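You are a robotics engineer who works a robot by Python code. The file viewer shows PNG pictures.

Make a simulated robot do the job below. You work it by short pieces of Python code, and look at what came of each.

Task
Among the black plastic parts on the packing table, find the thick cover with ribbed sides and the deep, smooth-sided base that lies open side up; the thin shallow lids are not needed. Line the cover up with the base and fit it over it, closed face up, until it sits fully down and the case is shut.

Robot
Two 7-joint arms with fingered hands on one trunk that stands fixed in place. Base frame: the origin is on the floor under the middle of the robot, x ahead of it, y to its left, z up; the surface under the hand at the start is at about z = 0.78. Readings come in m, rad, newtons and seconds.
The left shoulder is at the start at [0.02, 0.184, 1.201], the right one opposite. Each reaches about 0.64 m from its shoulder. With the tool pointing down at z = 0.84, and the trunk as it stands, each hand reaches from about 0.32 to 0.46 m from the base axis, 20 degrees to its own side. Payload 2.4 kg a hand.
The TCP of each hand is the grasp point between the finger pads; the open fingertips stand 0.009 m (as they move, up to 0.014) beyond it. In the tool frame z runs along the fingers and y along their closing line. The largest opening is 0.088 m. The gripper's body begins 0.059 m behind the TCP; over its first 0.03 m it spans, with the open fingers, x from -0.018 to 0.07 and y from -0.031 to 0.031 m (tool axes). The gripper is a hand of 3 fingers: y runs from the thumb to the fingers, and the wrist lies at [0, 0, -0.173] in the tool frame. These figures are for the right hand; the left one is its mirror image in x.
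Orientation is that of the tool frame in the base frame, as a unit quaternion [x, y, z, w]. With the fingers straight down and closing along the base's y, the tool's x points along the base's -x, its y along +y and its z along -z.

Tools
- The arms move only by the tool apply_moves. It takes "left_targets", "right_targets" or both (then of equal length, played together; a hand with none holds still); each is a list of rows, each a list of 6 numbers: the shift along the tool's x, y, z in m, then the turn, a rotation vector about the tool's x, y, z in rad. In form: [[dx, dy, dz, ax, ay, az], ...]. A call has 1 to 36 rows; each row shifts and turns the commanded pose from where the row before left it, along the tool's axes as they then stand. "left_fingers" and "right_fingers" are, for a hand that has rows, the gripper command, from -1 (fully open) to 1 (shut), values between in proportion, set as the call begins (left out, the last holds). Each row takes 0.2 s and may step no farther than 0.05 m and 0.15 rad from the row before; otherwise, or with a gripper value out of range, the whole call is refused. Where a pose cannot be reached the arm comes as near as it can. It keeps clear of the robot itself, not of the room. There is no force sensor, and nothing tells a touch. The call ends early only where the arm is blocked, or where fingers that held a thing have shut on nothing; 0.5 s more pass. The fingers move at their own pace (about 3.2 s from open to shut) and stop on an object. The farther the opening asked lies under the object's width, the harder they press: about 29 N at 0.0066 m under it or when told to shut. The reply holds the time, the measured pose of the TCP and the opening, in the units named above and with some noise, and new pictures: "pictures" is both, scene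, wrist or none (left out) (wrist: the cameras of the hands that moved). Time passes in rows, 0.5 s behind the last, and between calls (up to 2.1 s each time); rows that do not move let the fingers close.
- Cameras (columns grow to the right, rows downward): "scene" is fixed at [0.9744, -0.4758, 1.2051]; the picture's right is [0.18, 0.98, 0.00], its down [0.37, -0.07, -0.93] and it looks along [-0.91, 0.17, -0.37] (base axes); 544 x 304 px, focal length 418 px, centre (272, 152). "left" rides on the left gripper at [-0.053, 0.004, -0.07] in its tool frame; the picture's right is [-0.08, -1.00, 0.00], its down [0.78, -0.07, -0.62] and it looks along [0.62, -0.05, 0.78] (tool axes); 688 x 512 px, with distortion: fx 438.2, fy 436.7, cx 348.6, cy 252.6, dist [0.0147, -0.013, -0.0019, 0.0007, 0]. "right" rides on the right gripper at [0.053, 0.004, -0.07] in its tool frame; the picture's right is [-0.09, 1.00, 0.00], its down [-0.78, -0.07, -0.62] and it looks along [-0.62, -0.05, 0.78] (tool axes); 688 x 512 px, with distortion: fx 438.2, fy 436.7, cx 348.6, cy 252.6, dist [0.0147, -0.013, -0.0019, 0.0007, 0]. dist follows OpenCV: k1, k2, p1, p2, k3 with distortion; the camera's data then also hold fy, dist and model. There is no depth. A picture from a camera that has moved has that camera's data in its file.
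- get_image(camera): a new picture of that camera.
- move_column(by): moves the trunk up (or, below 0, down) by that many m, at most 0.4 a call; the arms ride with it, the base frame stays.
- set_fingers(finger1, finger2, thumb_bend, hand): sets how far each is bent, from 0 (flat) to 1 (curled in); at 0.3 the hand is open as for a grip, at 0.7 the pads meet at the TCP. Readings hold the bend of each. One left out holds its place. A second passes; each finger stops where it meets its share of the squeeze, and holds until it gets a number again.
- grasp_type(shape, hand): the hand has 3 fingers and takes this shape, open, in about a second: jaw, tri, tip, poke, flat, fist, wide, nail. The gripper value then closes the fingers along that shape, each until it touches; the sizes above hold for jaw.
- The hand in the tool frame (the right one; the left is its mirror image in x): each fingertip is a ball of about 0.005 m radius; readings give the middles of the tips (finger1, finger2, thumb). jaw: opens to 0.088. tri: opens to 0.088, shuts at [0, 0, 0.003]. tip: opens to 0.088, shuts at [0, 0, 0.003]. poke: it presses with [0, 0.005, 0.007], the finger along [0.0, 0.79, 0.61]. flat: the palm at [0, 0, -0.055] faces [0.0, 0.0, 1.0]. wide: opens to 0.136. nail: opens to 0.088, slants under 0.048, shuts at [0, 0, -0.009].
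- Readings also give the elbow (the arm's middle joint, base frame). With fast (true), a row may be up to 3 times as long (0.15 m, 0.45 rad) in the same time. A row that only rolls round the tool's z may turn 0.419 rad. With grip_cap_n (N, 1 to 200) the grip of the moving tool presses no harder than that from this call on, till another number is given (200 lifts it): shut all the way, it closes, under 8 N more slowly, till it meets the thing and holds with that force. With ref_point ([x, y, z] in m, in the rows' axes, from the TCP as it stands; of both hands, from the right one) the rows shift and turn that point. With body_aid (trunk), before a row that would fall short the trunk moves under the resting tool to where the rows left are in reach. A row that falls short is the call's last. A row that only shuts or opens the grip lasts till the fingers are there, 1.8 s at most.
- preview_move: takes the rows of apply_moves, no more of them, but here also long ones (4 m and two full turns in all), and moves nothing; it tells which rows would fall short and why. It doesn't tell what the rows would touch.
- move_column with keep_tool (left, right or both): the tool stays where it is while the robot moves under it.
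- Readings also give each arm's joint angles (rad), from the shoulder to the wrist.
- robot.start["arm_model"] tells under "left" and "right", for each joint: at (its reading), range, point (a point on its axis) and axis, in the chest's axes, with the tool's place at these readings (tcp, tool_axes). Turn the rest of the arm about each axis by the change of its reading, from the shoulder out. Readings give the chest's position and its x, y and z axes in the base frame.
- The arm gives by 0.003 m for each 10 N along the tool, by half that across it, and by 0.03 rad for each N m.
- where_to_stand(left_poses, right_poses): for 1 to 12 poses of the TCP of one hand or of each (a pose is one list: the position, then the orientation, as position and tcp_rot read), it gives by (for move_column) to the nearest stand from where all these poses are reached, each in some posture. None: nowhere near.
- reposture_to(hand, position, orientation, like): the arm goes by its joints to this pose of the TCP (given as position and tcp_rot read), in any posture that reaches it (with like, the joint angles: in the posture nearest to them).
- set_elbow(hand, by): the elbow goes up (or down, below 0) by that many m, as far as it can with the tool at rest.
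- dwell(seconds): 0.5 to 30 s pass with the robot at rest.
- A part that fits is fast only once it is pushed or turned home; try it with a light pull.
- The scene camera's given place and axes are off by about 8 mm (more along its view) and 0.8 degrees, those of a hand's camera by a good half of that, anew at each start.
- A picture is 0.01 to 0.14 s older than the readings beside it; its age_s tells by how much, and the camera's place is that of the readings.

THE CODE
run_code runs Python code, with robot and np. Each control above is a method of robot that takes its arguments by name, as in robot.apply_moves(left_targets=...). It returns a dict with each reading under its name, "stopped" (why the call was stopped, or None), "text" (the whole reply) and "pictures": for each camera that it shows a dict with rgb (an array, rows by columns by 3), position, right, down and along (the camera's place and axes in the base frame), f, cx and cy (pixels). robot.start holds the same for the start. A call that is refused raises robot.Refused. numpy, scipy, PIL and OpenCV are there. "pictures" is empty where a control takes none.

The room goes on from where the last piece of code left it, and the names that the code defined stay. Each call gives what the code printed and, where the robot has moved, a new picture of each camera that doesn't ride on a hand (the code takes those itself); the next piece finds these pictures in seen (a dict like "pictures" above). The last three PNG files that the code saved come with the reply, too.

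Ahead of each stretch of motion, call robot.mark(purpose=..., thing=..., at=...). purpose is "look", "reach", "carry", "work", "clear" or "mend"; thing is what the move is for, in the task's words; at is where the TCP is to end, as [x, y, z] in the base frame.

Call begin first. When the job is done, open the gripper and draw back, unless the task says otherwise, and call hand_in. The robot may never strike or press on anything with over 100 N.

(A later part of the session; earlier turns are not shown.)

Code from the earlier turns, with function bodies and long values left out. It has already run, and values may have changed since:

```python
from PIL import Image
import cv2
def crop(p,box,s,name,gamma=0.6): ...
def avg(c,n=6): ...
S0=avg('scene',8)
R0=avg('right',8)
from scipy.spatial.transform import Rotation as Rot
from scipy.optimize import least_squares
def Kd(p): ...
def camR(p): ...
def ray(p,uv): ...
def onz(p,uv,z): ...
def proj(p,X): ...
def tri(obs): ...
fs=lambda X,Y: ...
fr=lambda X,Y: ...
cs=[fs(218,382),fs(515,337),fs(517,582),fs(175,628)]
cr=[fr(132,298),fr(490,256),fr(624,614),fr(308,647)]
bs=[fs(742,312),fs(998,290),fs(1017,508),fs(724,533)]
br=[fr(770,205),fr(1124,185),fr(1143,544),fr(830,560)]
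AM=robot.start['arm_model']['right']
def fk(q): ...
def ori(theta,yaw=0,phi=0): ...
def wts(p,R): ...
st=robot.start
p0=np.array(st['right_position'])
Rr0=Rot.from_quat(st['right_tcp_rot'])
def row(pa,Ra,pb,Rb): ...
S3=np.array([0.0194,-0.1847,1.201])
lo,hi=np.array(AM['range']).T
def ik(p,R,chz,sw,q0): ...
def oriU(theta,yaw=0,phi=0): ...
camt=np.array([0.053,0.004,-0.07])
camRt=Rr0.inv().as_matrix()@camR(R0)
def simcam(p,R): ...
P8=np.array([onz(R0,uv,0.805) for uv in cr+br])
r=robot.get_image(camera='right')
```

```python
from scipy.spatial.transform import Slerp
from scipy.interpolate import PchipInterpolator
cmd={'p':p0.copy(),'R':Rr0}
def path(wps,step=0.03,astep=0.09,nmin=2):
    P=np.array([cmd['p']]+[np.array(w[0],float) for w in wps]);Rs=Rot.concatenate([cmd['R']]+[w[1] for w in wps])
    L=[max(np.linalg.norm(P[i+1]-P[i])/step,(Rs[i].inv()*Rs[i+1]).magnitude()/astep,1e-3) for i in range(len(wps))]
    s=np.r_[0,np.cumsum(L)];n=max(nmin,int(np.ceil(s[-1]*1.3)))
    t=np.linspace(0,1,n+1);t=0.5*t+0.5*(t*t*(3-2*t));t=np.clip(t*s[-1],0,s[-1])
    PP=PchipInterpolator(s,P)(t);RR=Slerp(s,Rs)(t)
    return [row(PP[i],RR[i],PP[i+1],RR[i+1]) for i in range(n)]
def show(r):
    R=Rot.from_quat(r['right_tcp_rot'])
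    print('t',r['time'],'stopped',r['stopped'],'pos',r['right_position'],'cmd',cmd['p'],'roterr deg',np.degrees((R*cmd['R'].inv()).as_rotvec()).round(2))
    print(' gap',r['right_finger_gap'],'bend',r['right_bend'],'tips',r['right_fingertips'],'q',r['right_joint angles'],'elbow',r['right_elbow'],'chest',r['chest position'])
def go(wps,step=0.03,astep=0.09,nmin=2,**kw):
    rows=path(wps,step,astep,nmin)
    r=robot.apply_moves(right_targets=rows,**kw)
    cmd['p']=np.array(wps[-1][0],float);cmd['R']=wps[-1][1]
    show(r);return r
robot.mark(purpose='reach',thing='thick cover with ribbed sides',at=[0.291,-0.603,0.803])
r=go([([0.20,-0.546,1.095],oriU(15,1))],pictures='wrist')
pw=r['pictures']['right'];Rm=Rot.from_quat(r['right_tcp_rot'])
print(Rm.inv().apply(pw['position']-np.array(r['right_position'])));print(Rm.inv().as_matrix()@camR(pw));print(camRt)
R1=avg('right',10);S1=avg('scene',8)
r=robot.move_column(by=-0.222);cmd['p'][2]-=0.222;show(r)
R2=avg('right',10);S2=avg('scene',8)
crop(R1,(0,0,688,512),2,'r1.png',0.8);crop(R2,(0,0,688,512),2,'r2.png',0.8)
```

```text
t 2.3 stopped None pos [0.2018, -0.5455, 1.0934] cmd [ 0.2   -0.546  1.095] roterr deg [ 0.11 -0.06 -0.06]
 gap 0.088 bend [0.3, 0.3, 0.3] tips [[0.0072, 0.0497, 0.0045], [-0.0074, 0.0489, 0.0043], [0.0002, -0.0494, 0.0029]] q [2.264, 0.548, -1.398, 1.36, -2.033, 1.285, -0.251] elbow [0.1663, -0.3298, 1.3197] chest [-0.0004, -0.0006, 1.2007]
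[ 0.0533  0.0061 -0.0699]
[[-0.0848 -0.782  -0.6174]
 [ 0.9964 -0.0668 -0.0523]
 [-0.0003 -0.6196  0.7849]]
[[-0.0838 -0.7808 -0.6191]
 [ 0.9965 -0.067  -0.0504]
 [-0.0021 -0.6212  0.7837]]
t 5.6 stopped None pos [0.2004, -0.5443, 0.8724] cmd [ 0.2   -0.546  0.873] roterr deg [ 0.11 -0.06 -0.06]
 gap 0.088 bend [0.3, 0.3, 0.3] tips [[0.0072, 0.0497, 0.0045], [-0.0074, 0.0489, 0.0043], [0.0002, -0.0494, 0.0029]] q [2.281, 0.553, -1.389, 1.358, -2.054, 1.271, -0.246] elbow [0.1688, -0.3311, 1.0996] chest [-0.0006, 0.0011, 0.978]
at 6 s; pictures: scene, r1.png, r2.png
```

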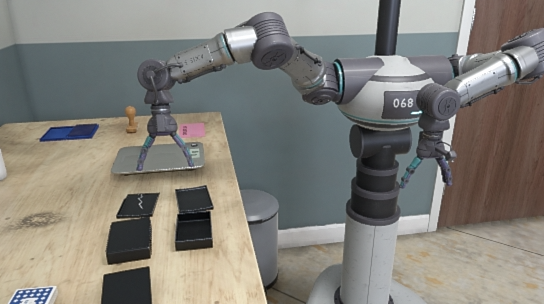

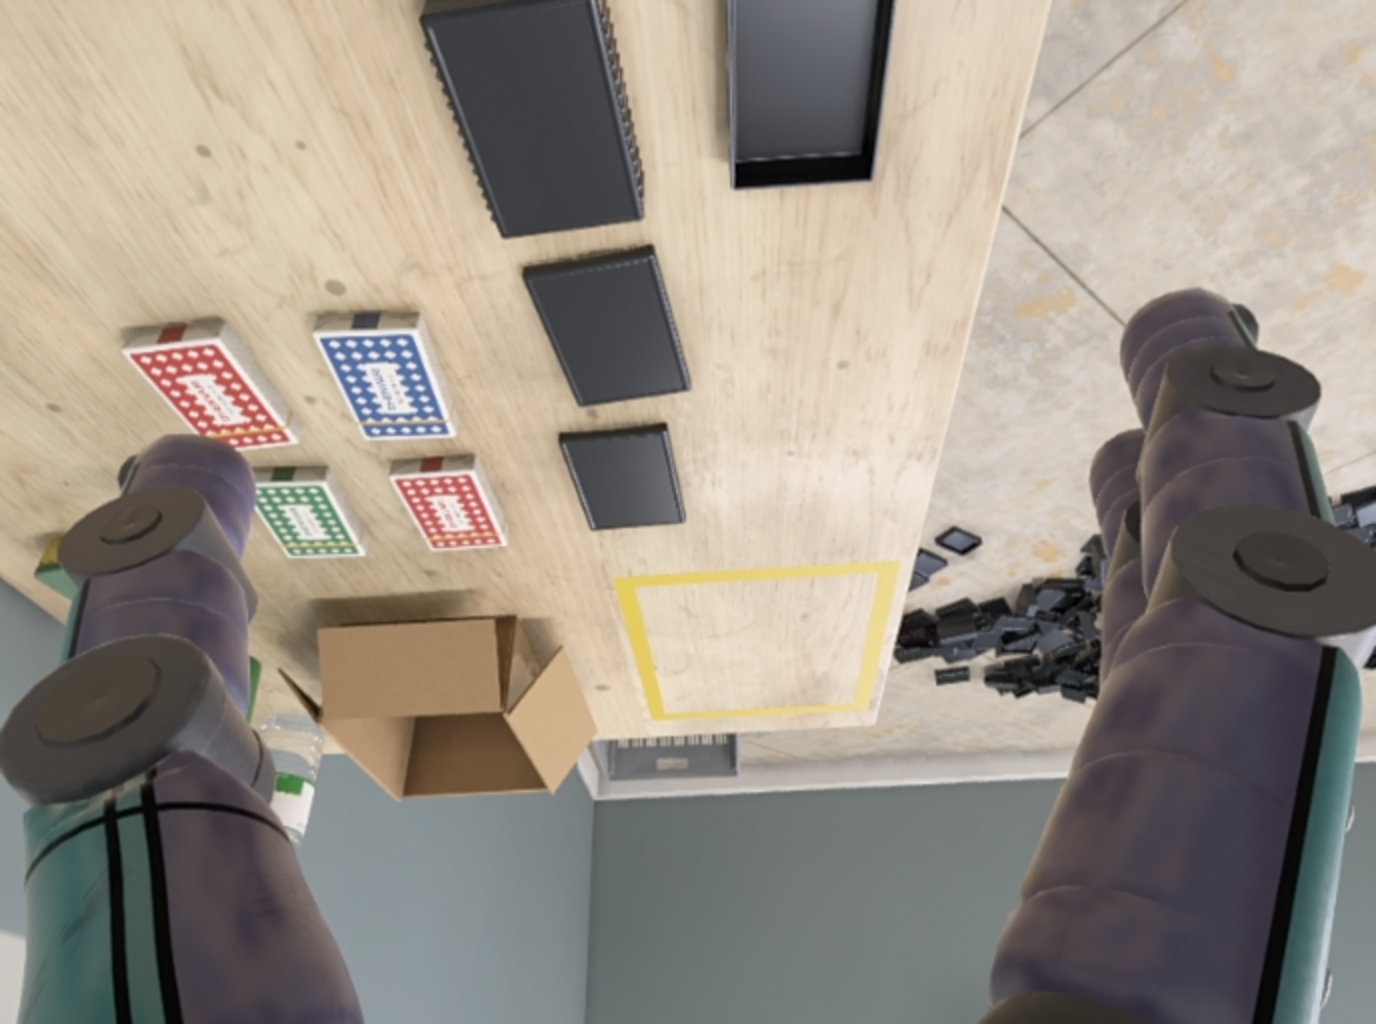

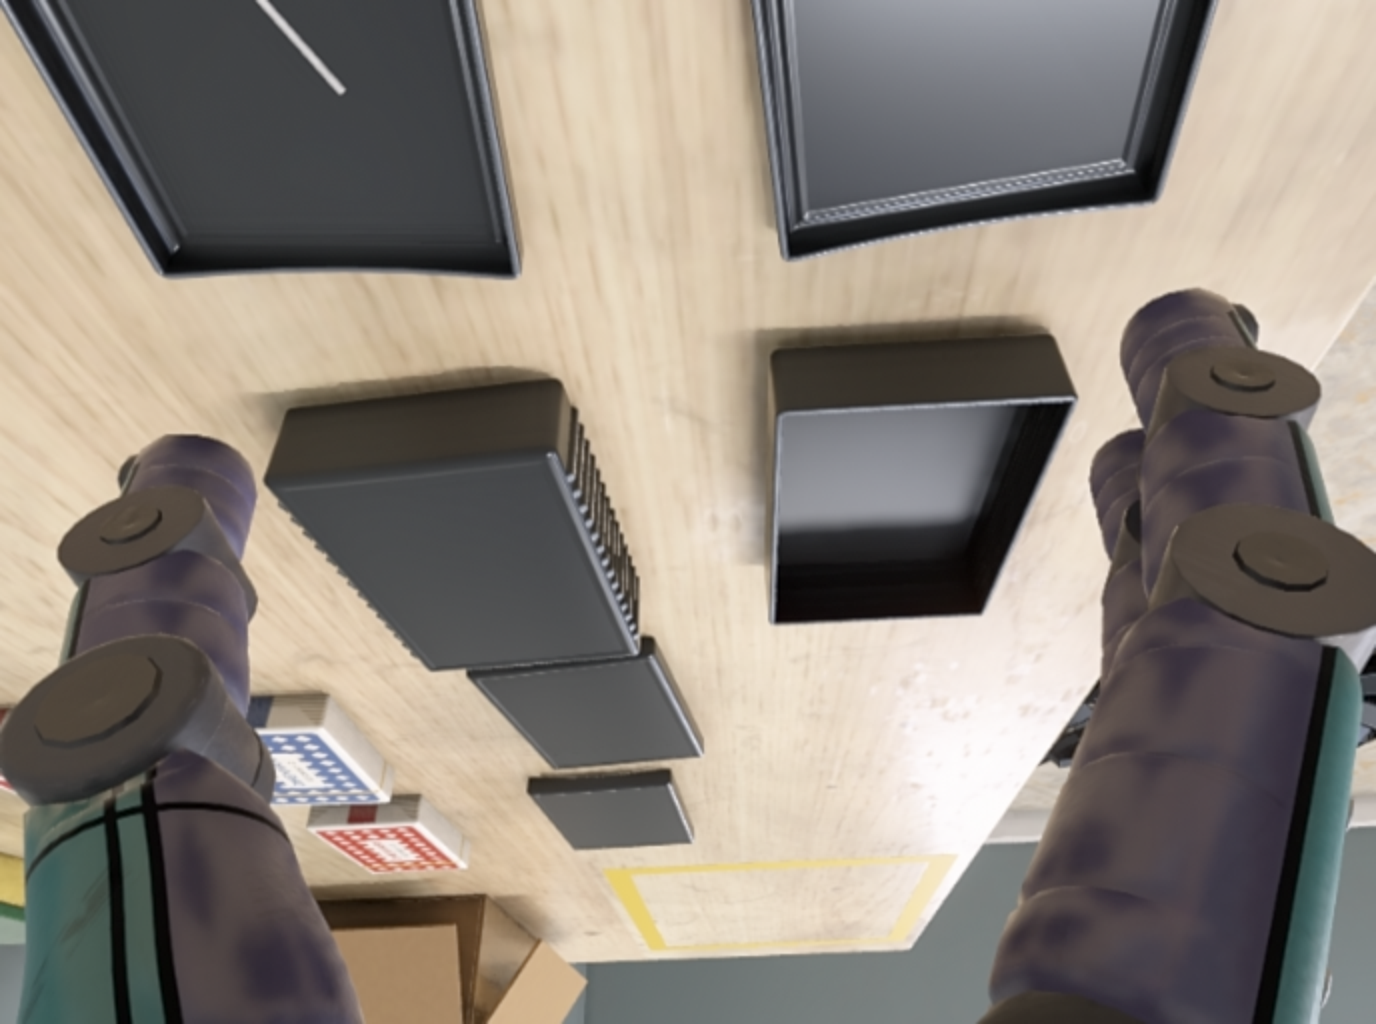

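```python
crop(R2,(120,175,340,345),6,'r1.png',0.55);crop(R2,(365,155,555,325),6,'r2.png',0.55)
ps=[robot.get_image(camera='right')['pictures']['right'] for i in range(5)]
for p in ps: print(p['position'],p['along'],p['age_s'])
print(np.std([p['rgb'].astype(float) for p in ps],0).mean())
g=R2['rgb'].mean(2)
print(g[303:318,440].round(0)); print(g[163:180,450].round(0)); print(g[195:208,450].round(0));print(g[260,378:395].round(0))
```

```text
[ 0.1311 -0.5427  0.9257] [ 0.8016 -0.0383 -0.5966] 0.106
[ 0.1311 -0.5427  0.9257] [ 0.8016 -0.0383 -0.5966] 0.106
[ 0.1311 -0.5427  0.9257] [ 0.8016 -0.0383 -0.5966] 0.106
[ 0.1311 -0.5427  0.9257] [ 0.8016 -0.0383 -0.5966] 0.106
[ 0.1311 -0.5427  0.9257] [ 0.8016 -0.0383 -0.5966] 0.106
1.6139539536359897
[  8.   8.   8.   9.   8.  23.  92. 188. 220. 220. 219. 219. 220. 220. 219.]
[65. 58. 52. 44. 40. 36. 35. 33. 24. 21. 22. 23. 26. 27. 29. 29. 30.]
[ 33.  32.  33.  32.  32.  32.  33.  70. 132. 140. 109. 102. 104.]
[142. 134. 128. 124. 106.  86.  84.  75.  84. 144. 139. 121. 115. 115. 116. 117. 116.]
at 6 s; pictures: r1.png, r2.png
```

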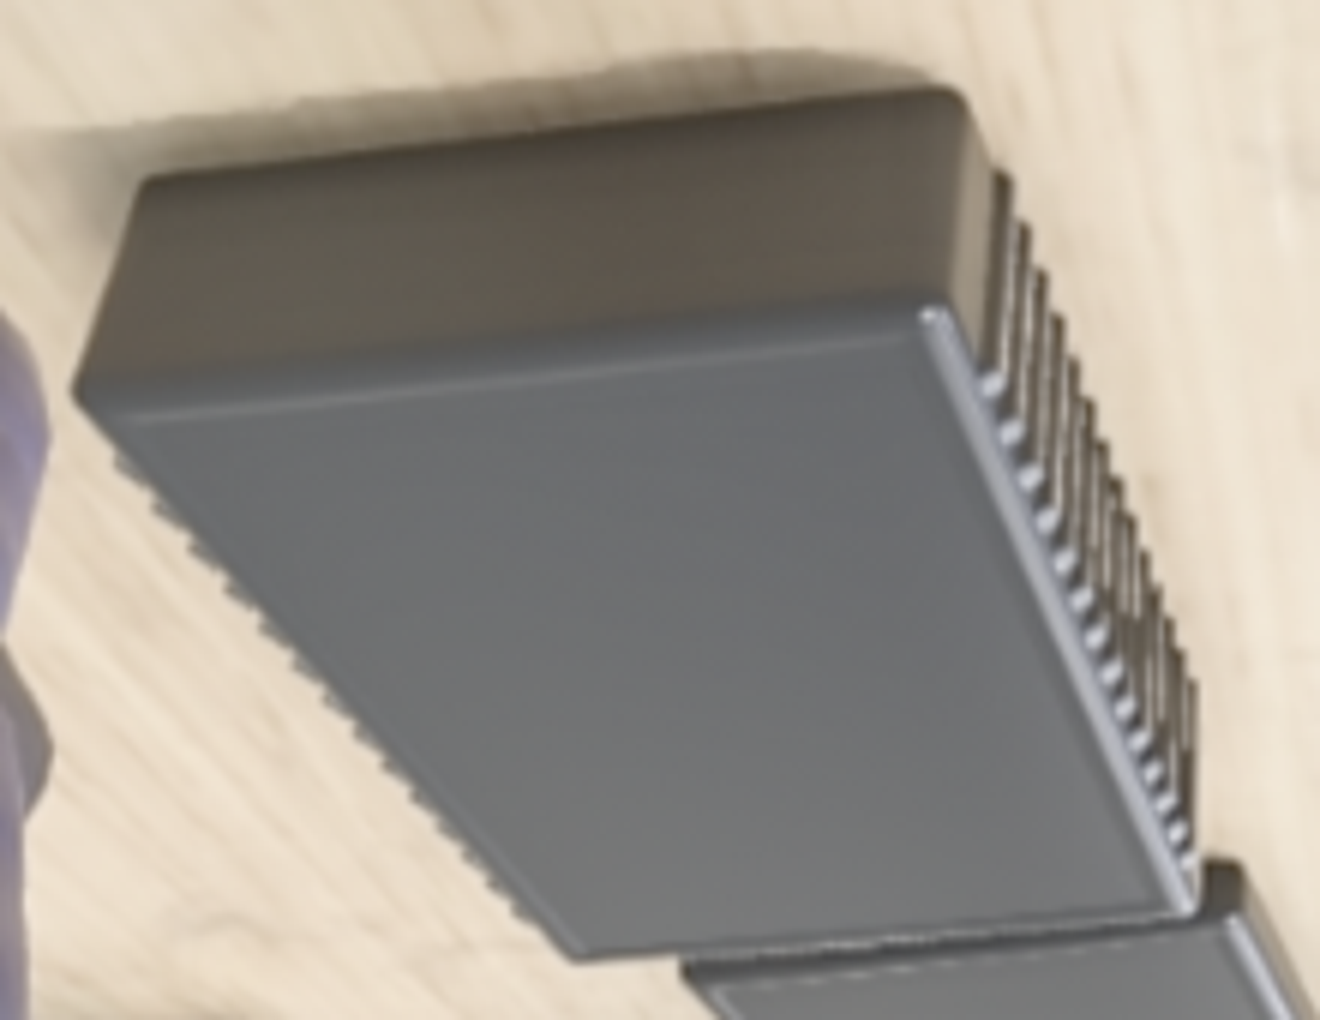

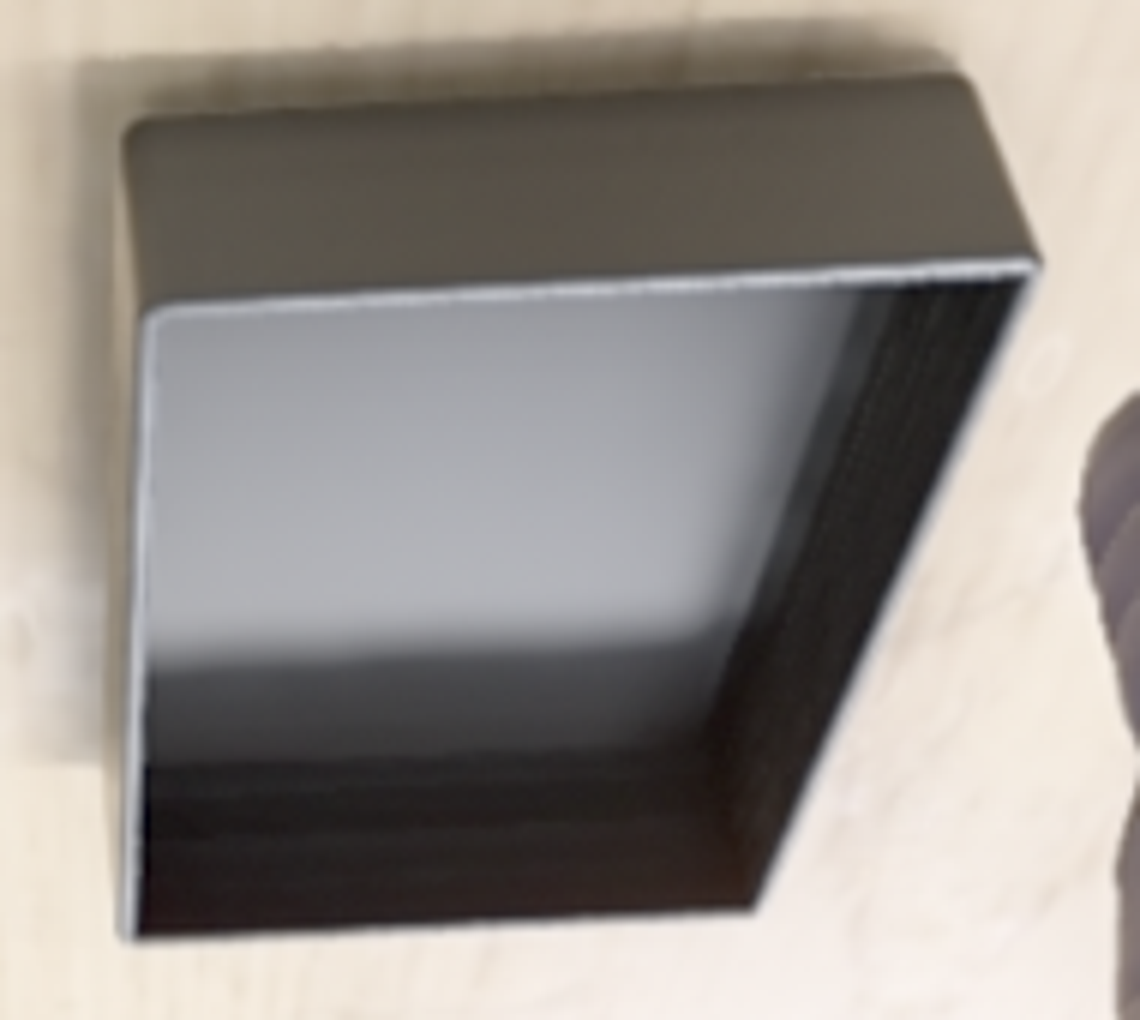

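```python
from scipy import ndimage as ndi
def rect(p,z,x0=0.15,x1=0.55,y0=-0.78,y1=-0.40,res=0.0005):
    xs=np.arange(x0,x1,res);ys=np.arange(y0,y1,res)
    X,Y=np.meshgrid(xs,ys,indexing='ij');P=np.c_[X.ravel(),Y.ravel(),np.full(X.size,z)]
    uv=fproj(p,P).astype(np.float32)
    return cv2.remap(p['rgb'].astype(np.float32),uv[:,0].reshape(X.shape),uv[:,1].reshape(X.shape),cv2.INTER_CUBIC,borderValue=0)
def fproj(p,X):
    Y=(np.atleast_2d(X)-p['position'])@camR(p);zz=np.maximum(Y[:,2],1e-3);x=Y[:,0]/zz;y=Y[:,1]/zz
    K,d=Kd(p);r2=np.minimum(x*x+y*y,2);k=1+d[0]*r2+d[1]*r2*r2
    xd=x*k+2*d[2]*x*y+d[3]*(r2+2*x*x);yd=y*k+d[2]*(r2+2*y*y)+2*d[3]*x*y
    return np.c_[K[0,0]*xd+K[0,2],K[1,1]*yd+K[1,2]]
a=np.concatenate([rect(p,0.783,res=0.0008) for p in [R0,R1,R2,S0]],1)
Image.fromarray(np.clip((a-100)*1.8,0,255).astype(np.uint8)).save('rect.png')
```

```text
at 6 s; pictures: rect.png
```

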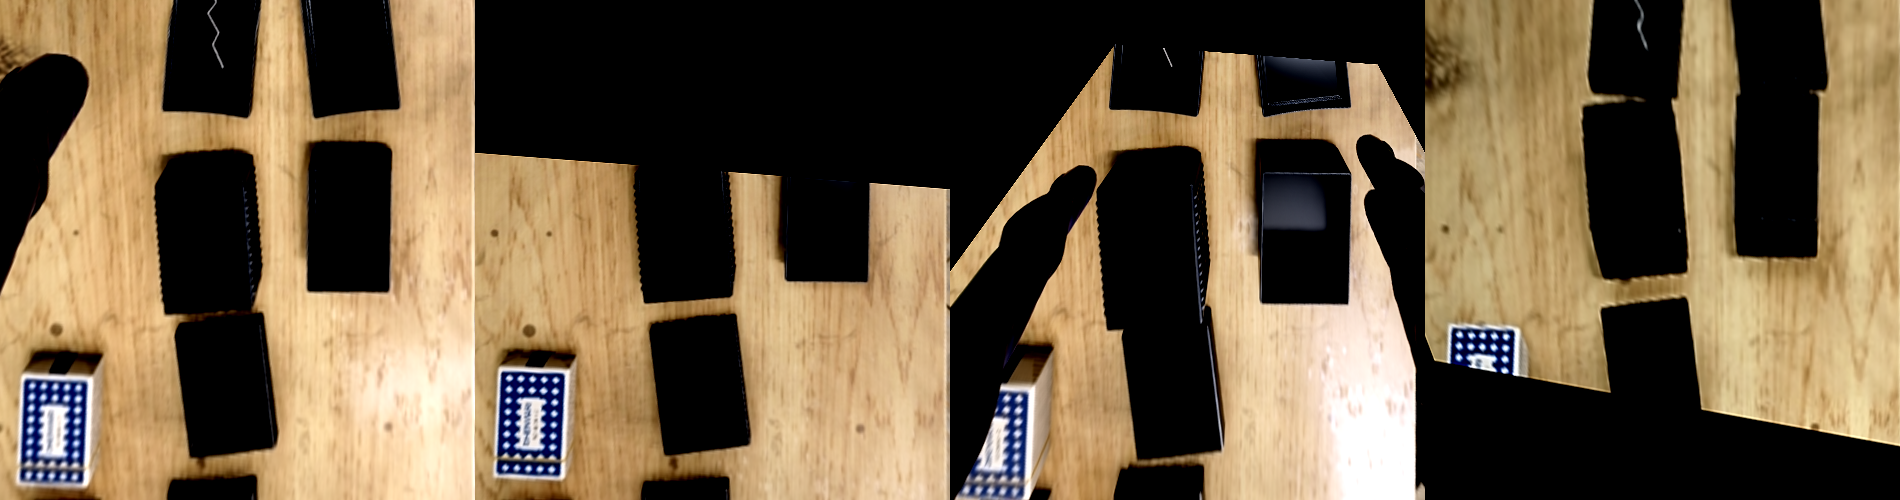

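```python
src=r'''
def fproj2(c,X):
    Y=(np.atleast_2d(X)-c['t'])@c['R'];zz=np.maximum(Y[:,2],1e-3);x=Y[:,0]/zz;y=Y[:,1]/zz
    K,d=c['K'],c['d'];r2=np.minimum(x*x+y*y,2);k=1+d[0]*r2+d[1]*r2*r2
    xd=x*k+2*d[2]*x*y+d[3]*(r2+2*x*x);yd=y*k+d[2]*(r2+2*y*y)+2*d[3]*x*y
    return np.c_[K[0,0]*xd+K[0,2],K[1,1]*yd+K[1,2]]
def unproj(c,uv):
    n=cv2.undistortPoints(np.array(uv,float).reshape(-1,1,2),c['K'],c['d']).reshape(-1,2)
    v=np.c_[n,np.ones(len(n))];return v/np.linalg.norm(v,axis=1)[:,None]
def mkcam(p):
    K,d=Kd(p);K=K.copy();K[:2,2]-=0.5
    return dict(t=np.array(p['position'],float),R=camR(p),t0=np.array(p['position'],float),R0=camR(p),K=K,d=d,rgb=p['rgb'].astype(np.float32),g=p['rgb'].astype(np.float32).mean(2))
def rect2(c,z,res,box):
    xs=np.arange(box[0],box[1],res);ys=np.arange(box[2],box[3],res)
    X,Y=np.meshgrid(xs,ys,indexing='ij');P=np.c_[X.ravel(),Y.ravel(),np.full(X.size,z)]
    uv=fproj2(c,P).astype(np.float32);u=uv[:,0].reshape(X.shape);v=uv[:,1].reshape(X.shape)
    rgb=c['rgb'];m=(c['g']>125)&(c['g']<228)&(rgb[...,0]-rgb[...,2]>22)
    m=ndi.binary_erosion(ndi.binary_closing(m,iterations=1),iterations=3)
    g=cv2.remap(np.log(c['g']+1),u,v,cv2.INTER_CUBIC);M=cv2.remap(m.astype(np.float32),u,v,cv2.INTER_LINEAR)>0.99
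    return g,M,xs,ys
def band(g,M,s1,s2):
    Mf=M.astype(np.float32);f=lambda s:ndi.gaussian_filter(g*Mf,s)/(ndi.gaussian_filter(Mf,s)+1e-6)
    return ((f(s1)-f(s2))*Mf).astype(np.float32)
def tmatch(ca,cb,z,res=0.0005,box=(0.12,0.62,-0.85,-0.41),h=20,sr=8,s1=(2.5,1.5),s2=7,thr=0.8):
    ga,Ma,xs,ys=rect2(ca,z,res,box);gb,Mb,_,_=rect2(cb,z,res,box);M=Ma&Mb
    A=band(ga,M,s1,s2);B=band(gb,M,s1,s2);out=[]
    for i in range(h+sr,len(xs)-h-sr,int(h*0.8)):
        for j in range(h+sr,len(ys)-h-sr,int(h*0.8)):
            if M[i-h:i+h+1,j-h:j+h+1].mean()<0.995: continue
            n=cv2.matchTemplate(B[i-h-sr:i+h+sr+1,j-h-sr:j+h+sr+1],A[i-h:i+h+1,j-h:j+h+1],cv2.TM_CCOEFF_NORMED)
            a,b=np.unravel_index(n.argmax(),n.shape)
            if n[a,b]<thr or min(a,b)<1 or max(a,b)>2*sr-1: continue
            w=n[a-1:a+2,b-1:b+2].astype(float);gr=np.array([w[2,1]-w[0,1],w[1,2]-w[1,0]])/2
            hxy=(w[2,2]+w[0,0]-w[0,2]-w[2,0])/4
            H=-np.array([[w[2,1]+w[0,1]-2*w[1,1],hxy],[hxy,w[1,2]+w[1,0]-2*w[1,1]]])
            if np.linalg.eigvalsh(H)[0]<=1e-4: continue
            dd=np.linalg.solve(H,gr)
            if abs(dd).max()>1.5: continue
            d=(np.array([a,b])-sr+dd)*res
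            Wt=np.linalg.cholesky(H/(1.02-n[a,b])*12).T/res
            out.append((fproj2(ca,[xs[i],ys[j],z])[0],fproj2(cb,[xs[i]+d[0],ys[j]+d[1],z])[0],Wt))
    if not out: return None
    return unproj(ca,[o[0] for o in out]),unproj(cb,[o[1] for o in out]),np.array([o[2] for o in out])
def edge(name,dim,kind):
    L,W,H=dim;rv=0.002;rt,rb=(0.002,0.0003) if kind=='c' else (0.0003,0.0015)
    sg=lambda ch:1 if ch=='+' else -1
    if name[0]=='v':
        sx,sy=sg(name[1]),sg(name[2]);r=rv
        return np.array([sx*(L/2-r),sy*(W/2-r),0.003]),np.array([sx*(L/2-r),sy*(W/2-r),H-0.003]),r,np.array([sx,sy,0.])
    r=rt if name[0]=='t' else rb;z=H-r if name[0]=='t' else r;s=sg(name[2]);zz=1 if name[0]=='t' else -1
    if name[1]=='x': return np.array([s*(L/2-r),-W/2+0.004,z]),np.array([s*(L/2-r),W/2-0.004,z]),r,np.array([s,0,zz*1.])
    return np.array([-L/2+0.004,s*(W/2-r),z]),np.array([L/2-0.004,s*(W/2-r),z]),r,np.array([0,s,zz*1.])
def edgew(c,o,name):
    a,b,r,n=edge(name,o['dim'],o['kind']);a=o['R']@a+o['t'];b=o['R']@b+o['t'];n=o['R']@n
    m=np.cross(a-c['t'],b-a);m/=np.linalg.norm(m)
    if name.endswith('i'):
        r=0;n=-o['R'][:,2]
    if m@n<0:m=-m
    return a,b,r,m
def emeas(c,o,name,sr=4,rng=(0,1),pol=1,thr=2.5):
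    a,b,r,m=edgew(c,o,name)
    ln=np.linalg.norm(np.diff(fproj2(c,[a,b]),axis=0));n=int(np.clip(ln*(rng[1]-rng[0])/1.5,5,40))
    t=np.linspace(*rng,n)[:,None];P=a+(b-a)*t+m*r
    uv=fproj2(c,P);tg=fproj2(c,P+(b-a)*0.01)-uv;tg/=np.linalg.norm(tg,axis=1)[:,None]
    nn=np.c_[-tg[:,1],tg[:,0]];nn*=np.sign(((fproj2(c,P+m*1e-4)-uv)*nn).sum(1))[:,None]
    s=np.arange(-sr-1,sr+1.01,0.1);out=[];Hh,Ww=c['g'].shape
    if 'sp' not in c: c['sp']=ndi.spline_filter(c['g'])
    for u,nv in zip(uv,nn):
        if not(3<u[0]<Ww-4 and 3<u[1]<Hh-4): continue
        q=u+s[:,None]*nv;pr=ndi.map_coordinates(c['sp'],[q[:,1],q[:,0]],order=3,prefilter=False,mode='mirror')
        gr=pol*ndi.gaussian_filter1d(pr,5,order=1)*10;k=10+gr[10:-10].argmax()
        if gr[k]<thr or k<=10 or k>=len(s)-11: continue
        out.append(q[k])
    return np.array(out)
def eres(c,o,name,rays):
    a,b,r,m=edgew(c,o,name);v=rays@c['R'].T;d=(b-a)/np.linalg.norm(b-a)
    n=np.cross(v,d);n/=np.linalg.norm(n,axis=1)[:,None];n*=np.sign(n@m)[:,None]
    return (n@(c['t']-a)-r)*c['K'][0,0]/(((a+b)/2-c['t'])@c['R'][:,2])
def overlay(c,objs,pts,box,s,name,gamma=0.6):
    x0,y0,x1,y1=box;a=(255*(np.clip(c['rgb'],0,255)/255.0)**gamma).astype(np.uint8)
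    im=np.array(Image.fromarray(a[y0:y1,x0:x1]).resize(((x1-x0)*s,(y1-y0)*s),Image.BICUBIC))
    tr=lambda uv:np.round(((uv+0.5-[x0,y0])*s-0.5)*16).astype(np.int32)
    for o in objs:
        for e in ['tx+','tx-','ty+','ty-','bx+','bx-','by+','by-','v++','v+-','v-+','v--']:
            A,B,r,m=edgew(c,o,e);P=A+(B-A)*np.linspace(0,1,12)[:,None]+m*r
            cv2.polylines(im,[tr(fproj2(c,P))],False,(0,255,0) if o['kind']=='c' else (0,200,255),1,cv2.LINE_AA,4)
    for p in pts:
        for u in tr(p): cv2.circle(im,tuple(int(k) for k in u),32,(255,0,0),-1,cv2.LINE_AA,4)
    Image.fromarray(im).save(name)
'''
exec(src)
C={'R0':mkcam(R0),'R1':mkcam(R1),'R2':mkcam(R2),'S':mkcam(S0)}
Rz=lambda a:Rot.from_euler('z',a).as_matrix()
zt=0.783
# hand-picked corners for the first guess
f2c=lambda X,Y:(120+X/6-.5,175+Y/6-.5);f2b=lambda X,Y:(365+X/6-.5,155+Y/6-.5)
c2=[f2c(68,392),f2c(945,298),f2c(1200,915),f2c(572,965)];b2=[f2b(140,310),f2b(1045,255),f2b(760,915),f2b(120,945)]
for a,b,c in zip(cs+bs,cr+br,c2+b2):
    X,e=tri([(S0,a),(R0,b),(R2,c)]);print(X,np.array(e),onz(R2,c,0.805))
TM={}
for a,b in [('R0','R1'),('R0','R2'),('R1','R2'),('R0','S'),('R1','S'),('R2','S')]:
    m=tmatch(C[a],C[b],zt,sr=12,s1=(5,2) if b=='S' else (2.5,1.5),s2=9 if b=='S' else 7)
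    if m is not None: TM[a,b]=m;print(a,b,len(m[0]))
```

```text
[ 0.2762 -0.6435  0.8054] [0.0001 0.0014 0.0015] [ 0.2749 -0.6443  0.805 ]
[ 0.2704 -0.5784  0.8065] [0.0003 0.0015 0.0014] [ 0.2702 -0.5792  0.805 ]
[ 0.3681 -0.5715  0.8049] [0.0015 0.001  0.0016] [ 0.3661 -0.5726  0.805 ]
[ 0.3724 -0.6366  0.805 ] [0.0005 0.0014 0.0016] [ 0.3701 -0.6372  0.805 ]
[ 0.2651 -0.5293  0.8045] [0.002  0.0015 0.0032] [ 0.2633 -0.5326  0.805 ]
[ 0.2661 -0.4687  0.804 ] [0.0016 0.0014 0.0028] [ 0.2635 -0.4725  0.805 ]
[ 0.3585 -0.4696  0.8031] [0.0023 0.0009 0.0029] [ 0.3524 -0.474   0.805 ]
[ 0.3568 -0.5307  0.8037] [0.002  0.0016 0.0032] [ 0.3518 -0.5339  0.805 ]
R0 R1 509
R0 R2 85
R1 R2 18
R0 S 331
R1 S 395
R2 S 69
at 6 s; pictures: none, as the robot has not moved
```

```python
src2=r'''
def solve(camsfree,objfree,TMs,EM,free_z=True,free_he=True,verbose=True):
    # objfree: name-> 'all' (x,y,yaw,L,W,H) | 'planar' | 'six'
    global zt,he
    idx={};x0=[]
    def add(k,v): idx[k]=slice(len(x0),len(x0)+len(v));x0.extend(v)
    for k in camsfree: add(k,np.zeros(6))
    for k,m in objfree.items(): add(k,np.zeros(3 if m=='planar' else 6))
    if free_z:add('z',[0.])
    if free_he:add('he',np.zeros(6))
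    def unpack(x):
        z=zt+(x[idx['z']][0] if free_z else 0);h=he+(x[idx['he']] if free_he else 0);cs=dict(C);os=dict(O)
        for k in camsfree:
            v=x[idx[k]];c=dict(C[k]);c['t']=c['t']+v[:3];c['R']=Rot.from_rotvec(v[3:]).as_matrix()@c['R'];cs[k]=c
        for k in cs:
            if k.startswith('S') and k!='S': c=dict(cs[k]);c['t']=cs['S']['t'];c['R']=cs['S']['R'];cs[k]=c
        for k,m in objfree.items():
            v=x[idx[k]];o=dict(O[k])
            if m=='six': o['t']=o['t']+v[:3];o['R']=Rot.from_rotvec(v[3:]).as_matrix()@o['R']
            else:
                o['t']=np.array([o['t'][0]+v[0],o['t'][1]+v[1],z]);o['R']=Rz(v[2])@o['R']
                if m=='all':o['dim']=o['dim']+v[3:]
            os[k]=o
        return cs,os,z,h
    def parts(x):
        cs,os,z,h=unpack(x);out={}
        for (a,b),(ra,rb,W) in TMs.items():
            va=ra@cs[a]['R'].T;vb=rb@cs[b]['R'].T
            Pa=cs[a]['t']+va*((z-cs[a]['t'][2])/va[:,2])[:,None];Pb=cs[b]['t']+vb*((z-cs[b]['t'][2])/vb[:,2])[:,None]
            out['T',a,b]=np.einsum('nij,nj->ni',W,(Pa-Pb)[:,:2]).ravel()*min(1,np.sqrt(100/len(ra)))*(0.36/(cs['R0']['t'][2]-z))
        for (k,ob,e),(uv,rays,w) in EM.items(): out['E',k,ob,e]=eres(cs[k],os[ob],e,rays)*w
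        for k in camsfree:
            c=cs[k];dt=c['R0'].T@(c['t']-c['t0']);dr=Rot.from_matrix(c['R0'].T@c['R']).as_rotvec()
            out['P',k]=np.r_[dt/0.007,dr/0.012] if k=='S' else np.r_[(dt-h[:3])/0.0008,(dr-h[3:])/0.002]
        if free_he: out['P','he']=np.r_[h[:3]/0.003,h[3:]/0.006]
        return out
    f=lambda x:np.concatenate(list(parts(x).values()))
    r=least_squares(f,np.array(x0),loss='soft_l1',f_scale=1.5,x_scale=1e-3,max_nfev=25)
    pr=parts(r.x);cs,os,z,h=unpack(r.x);C.update(cs);O.update(os);zt=z;he=h
    sd=np.sqrt(np.diag(np.linalg.pinv(r.jac.T@r.jac)))
    if verbose:
        for k,v in pr.items():
            if k[0]=='E': w=EM[k[1:]][2];print(' ',*k[1:],len(v),'%.2f/%.2f'%(np.median(v)/w,v.std()/w),end=';')
            elif k[0]=='T':print(' ',*k[1:],len(v)//2,'%.2f'%(1.48*np.median(abs(v))),end=';')
            else: print('\n ',k,v.round(1),end='')
        print('\nzt',zt,'he',he)
        for k in objfree:
            o=O[k];print(k,o['t'],Rot.from_matrix(o['R']).as_euler('xyz',degrees=True),o['dim'],'sd*1000',sd[idx[k]]*1000)
def measure(spec,sr=4):
    EM={}
    for (k,ob),es in spec.items():
        for e in es:
            kw={}
            if not isinstance(e,str): e,kw=e;kw=dict(kw)
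            sg=kw.pop('sg',0.2)
            uv=emeas(C[k],O[ob],e,sr=sr if not k.startswith('S') else min(sr,2),**kw)
            if len(uv)>=3: EM[k,ob,e]=(uv,unproj(C[k],uv),1/(sg*np.sqrt(len(uv))))
    return EM
def ov(k,obs,EM,box,s,name,gamma=0.6): overlay(C[k],[O[o] for o in obs],[v[0] for kk,v in EM.items() if kk[0]==k],box,s,name,gamma)
def tri2(obs):
    A=np.zeros((3,3));b=np.zeros(3)
    for k,uv in obs:
        v=C[k]['R']@unproj(C[k],uv)[0];M=(np.eye(3)-np.outer(v,v))/np.sum((C[k]['t']-[0.31,-0.55,0.8])**2);A+=M;b+=M@C[k]['t']
    return np.linalg.solve(A,b)
'''
exec(src2)
he=np.zeros(6);O={}
solve(['R0','R1','R2','S'],{},TM,{})
for a,b,c in zip(cs+bs,cr+br,c2+b2): print(tri2([('S',a),('R0',b),('R2',c)]))
```

```text
R0 R1 509 0.22;  R0 R2 85 0.45;  R1 R2 18 0.59;  R0 S 331 0.38;  R1 S 395 0.40;  R2 S 69 0.73;
  ('P', 'R0') [-0.1 -0.9  0.5 -0.4 -0.7  0.4]
  ('P', 'R1') [-1.   0.2 -0.4  0.6  0.3  0.1]
  ('P', 'R2') [ 1.3  0.6  0.1 -0.3  0.3 -0.4]
  ('P', 'S') [-0.1  0.1 -0.6 -0.7 -0.   0.3]
  ('P', 'he') [ 0.1  0.2  0.7 -0.3 -0.   0.4]
zt 0.7788439061157131 he [ 0.0003  0.0005  0.0021 -0.0017 -0.0001  0.0026]
[ 0.2828 -0.6462  0.8006]
[ 0.278  -0.5792  0.8008]
[ 0.3761 -0.5722  0.8015]
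[ 0.38   -0.6385  0.8015]
[ 0.273  -0.5303  0.7987]
[ 0.2728 -0.4677  0.7993]
[ 0.366  -0.4693  0.7996]
[ 0.3652 -0.5317  0.7995]
at 6 s; pictures: none, as the robot has not moved
```

```python
O={'c':dict(kind='c',t=np.array([0.3292,-0.609,zt]),R=Rz(np.radians(4.3)),dim=np.array([0.098,0.067,0.0222])),
   'b':dict(kind='b',t=np.array([0.3192,-0.4997,zt]),R=Rz(np.radians(-0.7)),dim=np.array([0.093,0.0625,0.0205]))}
lo_=dict(sg=0.5)
spec={('R0','c'):['tx+','v--',('bx-',lo_)],
('R1','c'):['tx+','v--'],
('R2','c'):[('tx+',dict(rng=(0,0.08))),'v--',('bx-',dict(sg=0.4)),('ty-',dict(rng=(0,0.04))),('v-+',lo_)],
('S','c'):['tx-',('bx+',dict(sg=0.3)),'v+-',('v++',dict(sg=1.))],
('R0','b'):[('tx+',dict(sg=.3)),('ty+',dict(sg=.4)),('ty-',dict(sg=.4)),'v--','v-+',('bx-',lo_)],
('R1','b'):[('tx+',dict(sg=.3)),('ty+',dict(sg=.4)),('ty-',dict(sg=.4))],
('R2','b'):[('tx+',dict(sg=.4)),('tx-',dict(sg=.3)),'v-+',('ty+',dict(sg=2.)),('ty-',dict(sg=.6)),('v--',dict(sg=1)),('bx-',dict(sg=1))],
('S','b'):[('bx+',dict(sg=0.3)),'v+-','v++',('ty+',dict(sg=.3)),('ty-',dict(sg=.3))]}
for it in range(3):
    EM=measure(spec,sr=3 if it==0 else 2);solve(['R0','R1','R2','S'],{'c':'all','b':'all'},TM,EM,verbose=it==2)
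ov('R2','cb',EM,(120,150,560,350),4,'r2.png');ov('S','cb',EM,(95,200,225,275),12,'s.png');ov('R0','cb',EM,(190,245,390,360),8,'r0.png')
```

```text
R0 R1 509 0.22;  R0 R2 85 0.43;  R1 R2 18 0.58;  R0 S 331 0.39;  R1 S 395 0.40;  R2 S 69 0.72;  R0 c tx+ 32 0.00/0.11;  R0 c v-- 7 -0.09/0.09;  R0 c bx- 35 -0.10/0.10;  R1 c tx+ 40 0.10/0.13;  R1 c v-- 4 -0.22/0.11;  R2 c tx+ 5 0.00/0.05;  R2 c v-- 19 0.18/0.06;  R2 c bx- 40 0.01/0.16;  R2 c ty- 5 -0.00/0.08;  R2 c v-+ 17 -0.11/0.47;  S c tx- 20 0.00/0.21;  S c bx+ 25 -0.29/0.11;  S c v+- 5 -0.08/0.07;  S c v++ 5 1.32/0.75;  R0 b tx+ 30 -0.00/0.12;  R0 b ty+ 36 -0.60/0.20;  R0 b ty- 36 -0.50/0.27;  R0 b v-- 6 0.40/0.07;  R0 b v-+ 6 0.16/0.07;  R0 b bx- 33 -0.81/0.14;  R1 b tx+ 40 0.00/0.11;  R1 b ty+ 32 -0.78/0.13;  R1 b ty- 21 -1.09/0.39;  R2 b tx+ 40 -0.00/0.10;  R2 b tx- 40 -0.00/0.10;  R2 b v-+ 17 0.18/0.04;  R2 b ty+ 40 -1.06/0.12;  R2 b ty- 40 -1.19/0.26;  R2 b v-- 15 1.85/0.05;  R2 b bx- 30 -1.78/0.11;  S b bx+ 21 -0.19/0.12;  S b v+- 5 0.39/0.09;  S b v++ 5 0.00/0.17;  S b ty+ 16 -0.39/0.09;  S b ty- 17 -0.10/0.13;
  ('P', 'R0') [-0.1 -0.9  0.4 -0.4 -0.7  0.4]
  ('P', 'R1') [-1.   0.2 -0.4  0.6  0.4  0.1]
  ('P', 'R2') [ 1.3  0.6  0.1 -0.3  0.2 -0.4]
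  ('P', 'S') [-0.1  0.1 -0.6 -0.7 -0.   0.3]
  ('P', 'he') [ 0.1  0.1  0.7 -0.3 -0.   0.4]
zt 0.7788163290432535 he [ 0.0003  0.0004  0.0021 -0.0017 -0.0001  0.0026]
c [ 0.3297 -0.6093  0.7788] [0.     0.     4.3375] [0.0998 0.0682 0.0227] sd*1000 [2.5308 2.8875 5.5958 0.4574 0.4091 0.2163]
b [ 0.3188 -0.4994  0.7788] [ 0.      0.     -0.9628] [0.0939 0.0625 0.0207] sd*1000 [2.5052 2.8392 4.4096 0.4557 0.3069 0.2603]
at 6 s; pictures: r2.png, s.png, r0.png
```

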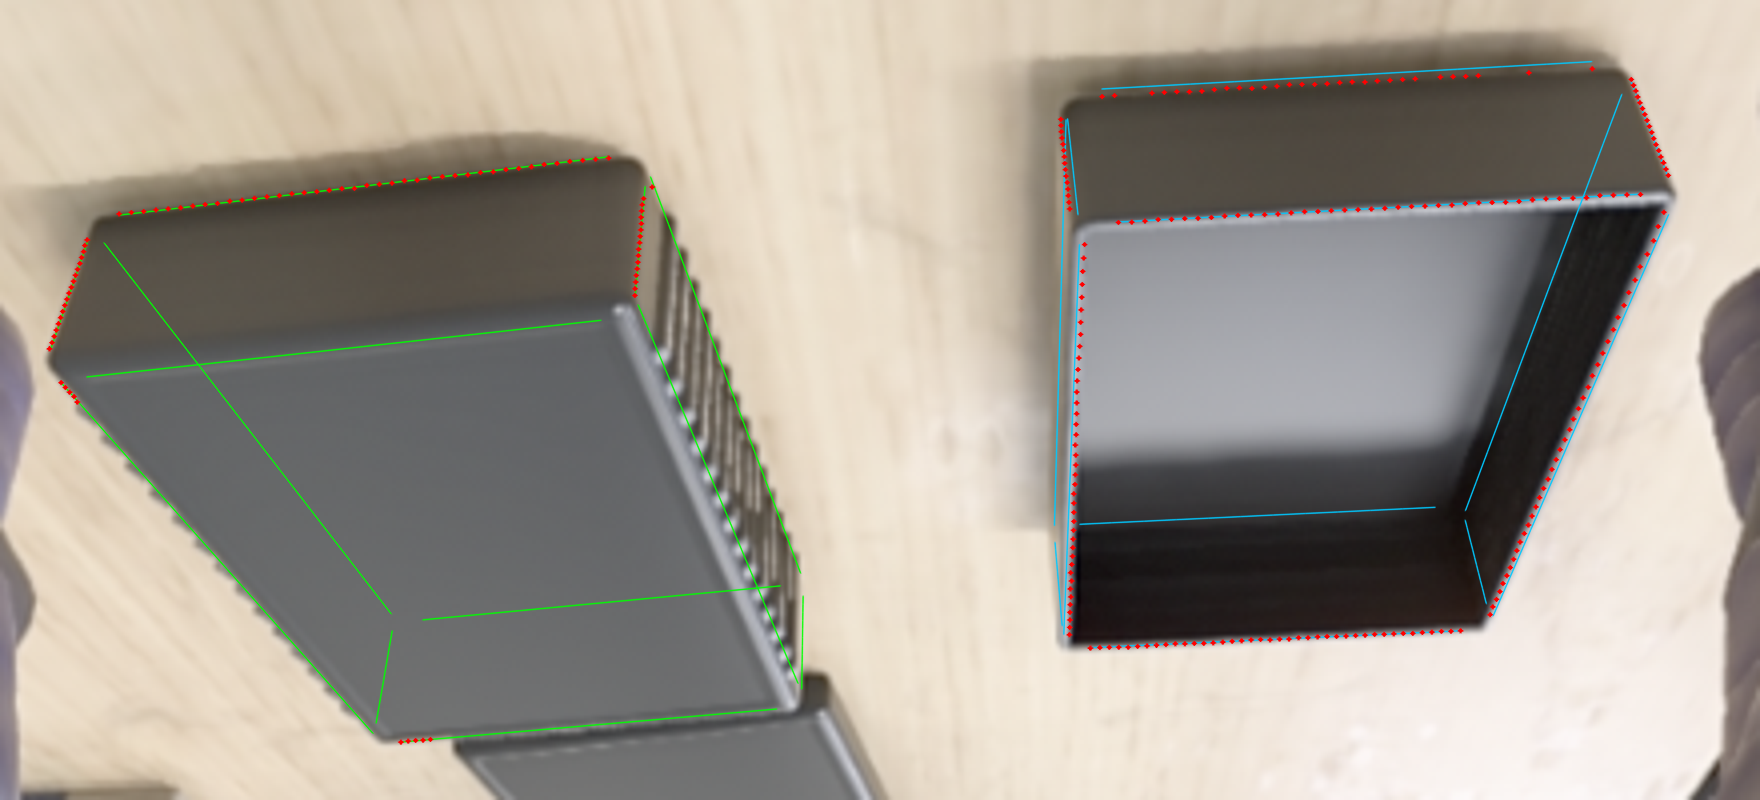

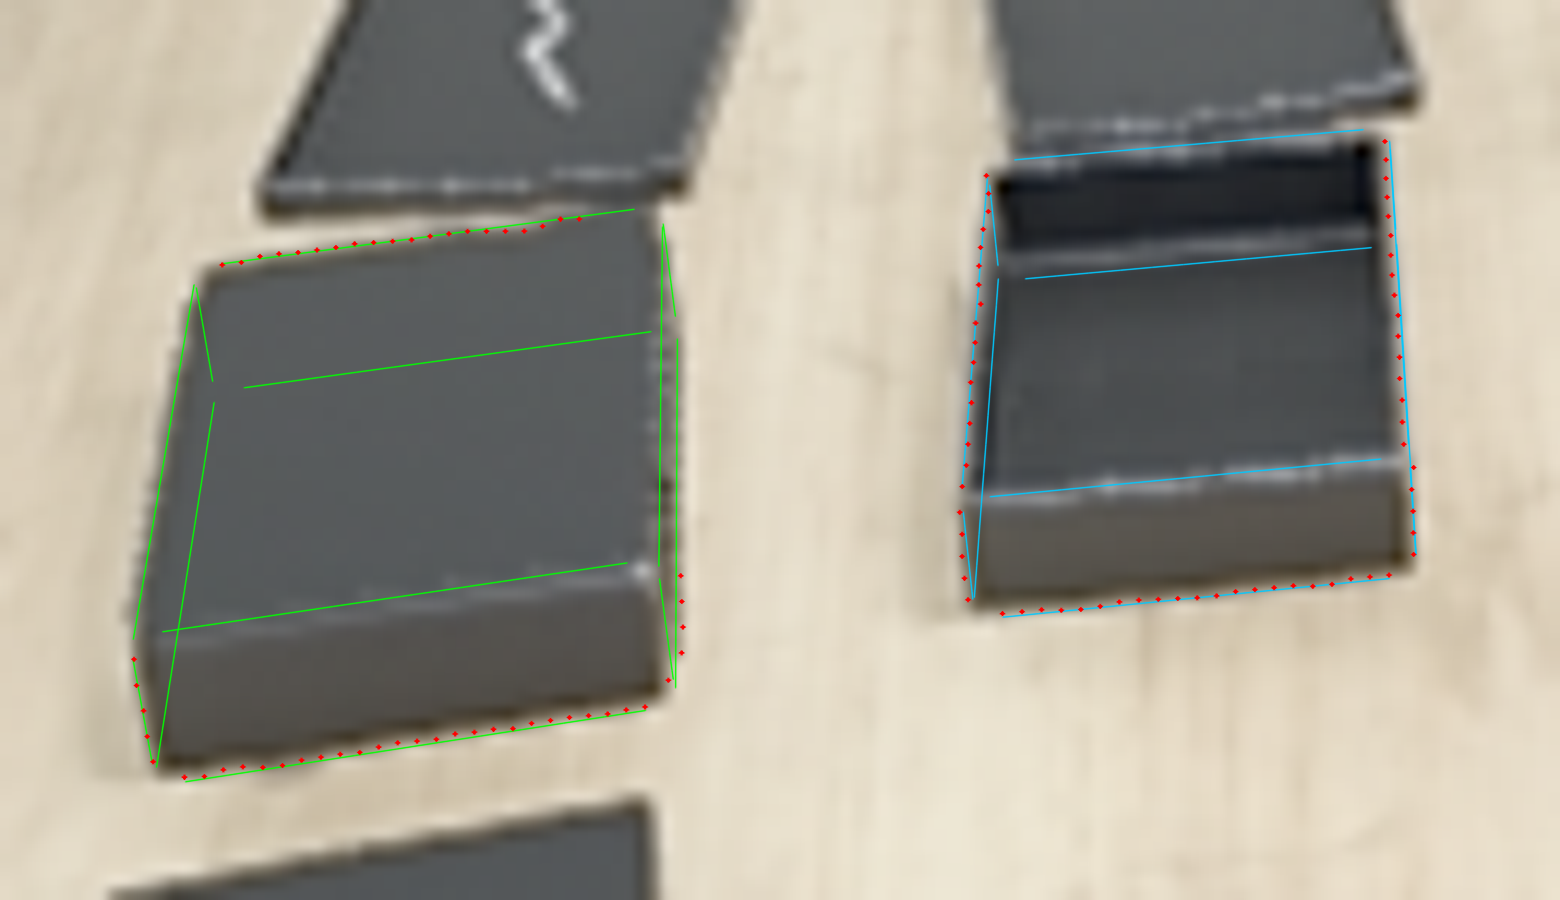

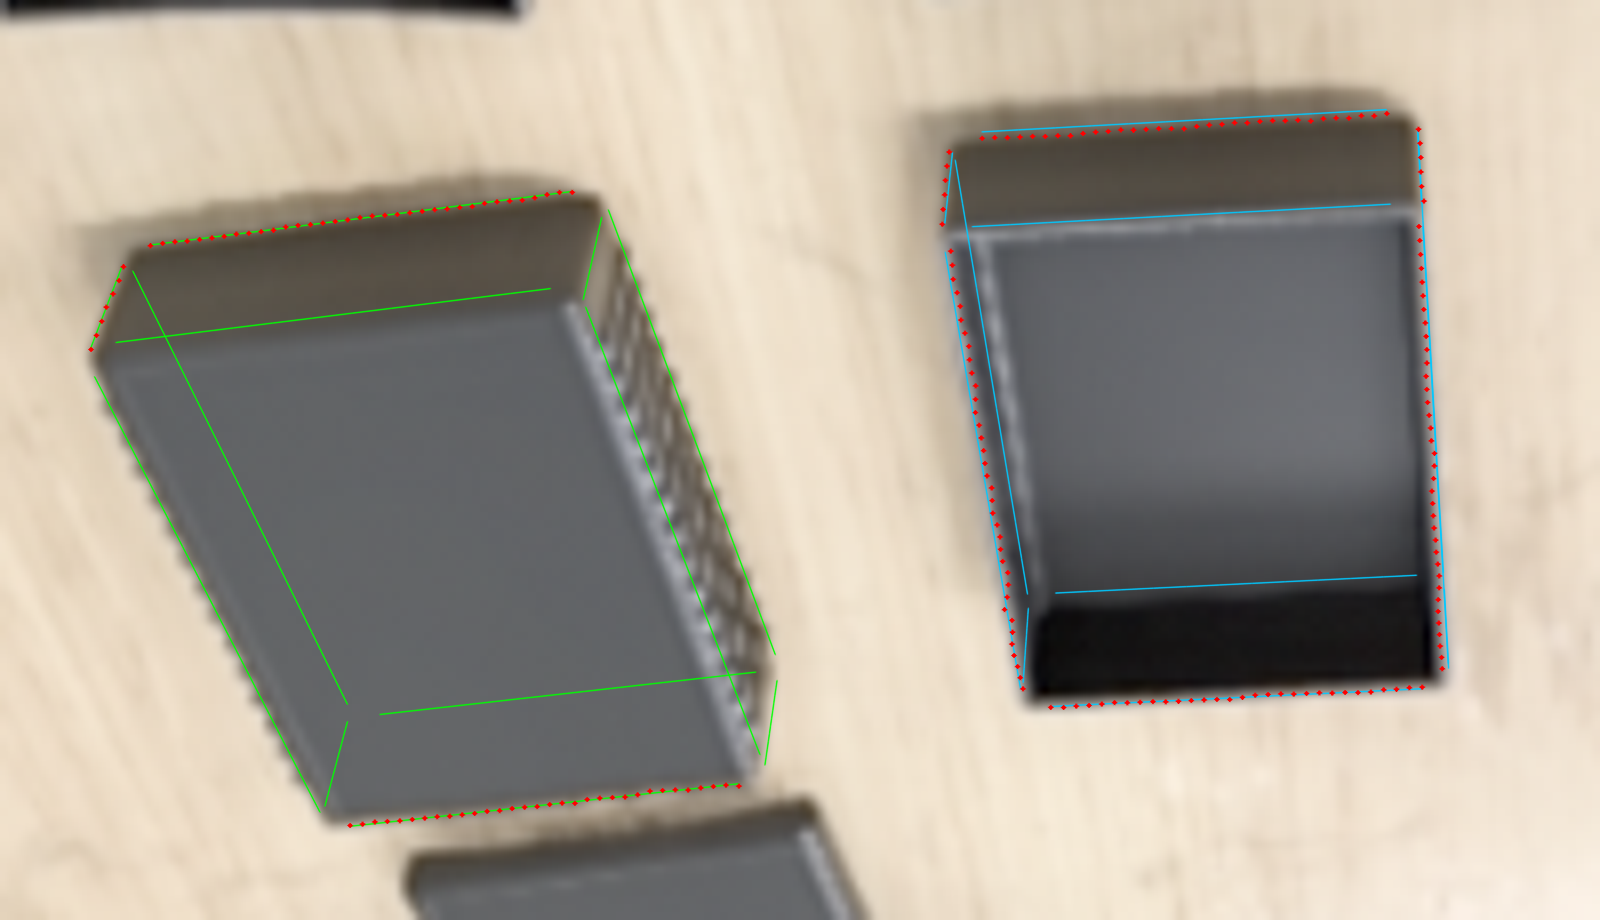

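```python
camt=np.array([0.0528,0.0045,-0.0696]);camRt=(Rot.from_matrix([camRt,Rm.inv().as_matrix()@camR(pw)]).mean()).as_matrix()
def tool_from_cam(k):
    c=C[k];Rn=c['R']@Rot.from_rotvec(he[3:]).as_matrix().T;tn=c['t']-Rn@he[:3]
    Rt=Rn@camRt.T;return tn-Rt@camt,Rot.from_matrix(Rt)
def balls(c,P,box,s,name,r=0.005):
    x0,y0,x1,y1=box;a=(255*(c['rgb']/255.0)**0.7).astype(np.uint8)
    im=np.array(Image.fromarray(a[y0:y1,x0:x1]).resize(((x1-x0)*s,(y1-y0)*s),Image.BICUBIC))
    for X in P:
        v=X-c['t'];v/=np.linalg.norm(v);e1=np.cross(v,[0,0,1]);e1/=np.linalg.norm(e1);e2=np.cross(v,e1);t=np.linspace(0,6.284,40)[:,None]
        uv=fproj2(c,X+r*(np.cos(t)*e1+np.sin(t)*e2))
        cv2.polylines(im,[np.round(((uv+0.5-[x0,y0])*s-0.5)*16).astype(np.int32)],False,(255,0,0),1,cv2.LINE_AA,4)
    Image.fromarray(im).save(name)
def scam(p):
    c=mkcam(p);c['t']=C['S']['t'];c['R']=C['S']['R'];return c
tips0=np.array([[0.0076,0.049,0.0034],[-0.0076,0.049,0.0034],[0,-0.0498,0.0032]])
p,R=tool_from_cam('R2');print(p)
balls(C['R2'],p+R.apply(tips0),(30,120,660,300),3,'r2.png');balls(scam(S2),p+R.apply(tips0),(120,135,210,185),16,'s.png')
p,R=tool_from_cam('R0');print(p);balls(scam(S0),p+R.apply(tips0),(160,20,240,64),16,'s0.png')
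```

```text
[ 0.2007 -0.545   0.8726]
[ 0.0263 -0.4663  1.0739]
at 6 s; pictures: r2.png, s.png, s0.png
```

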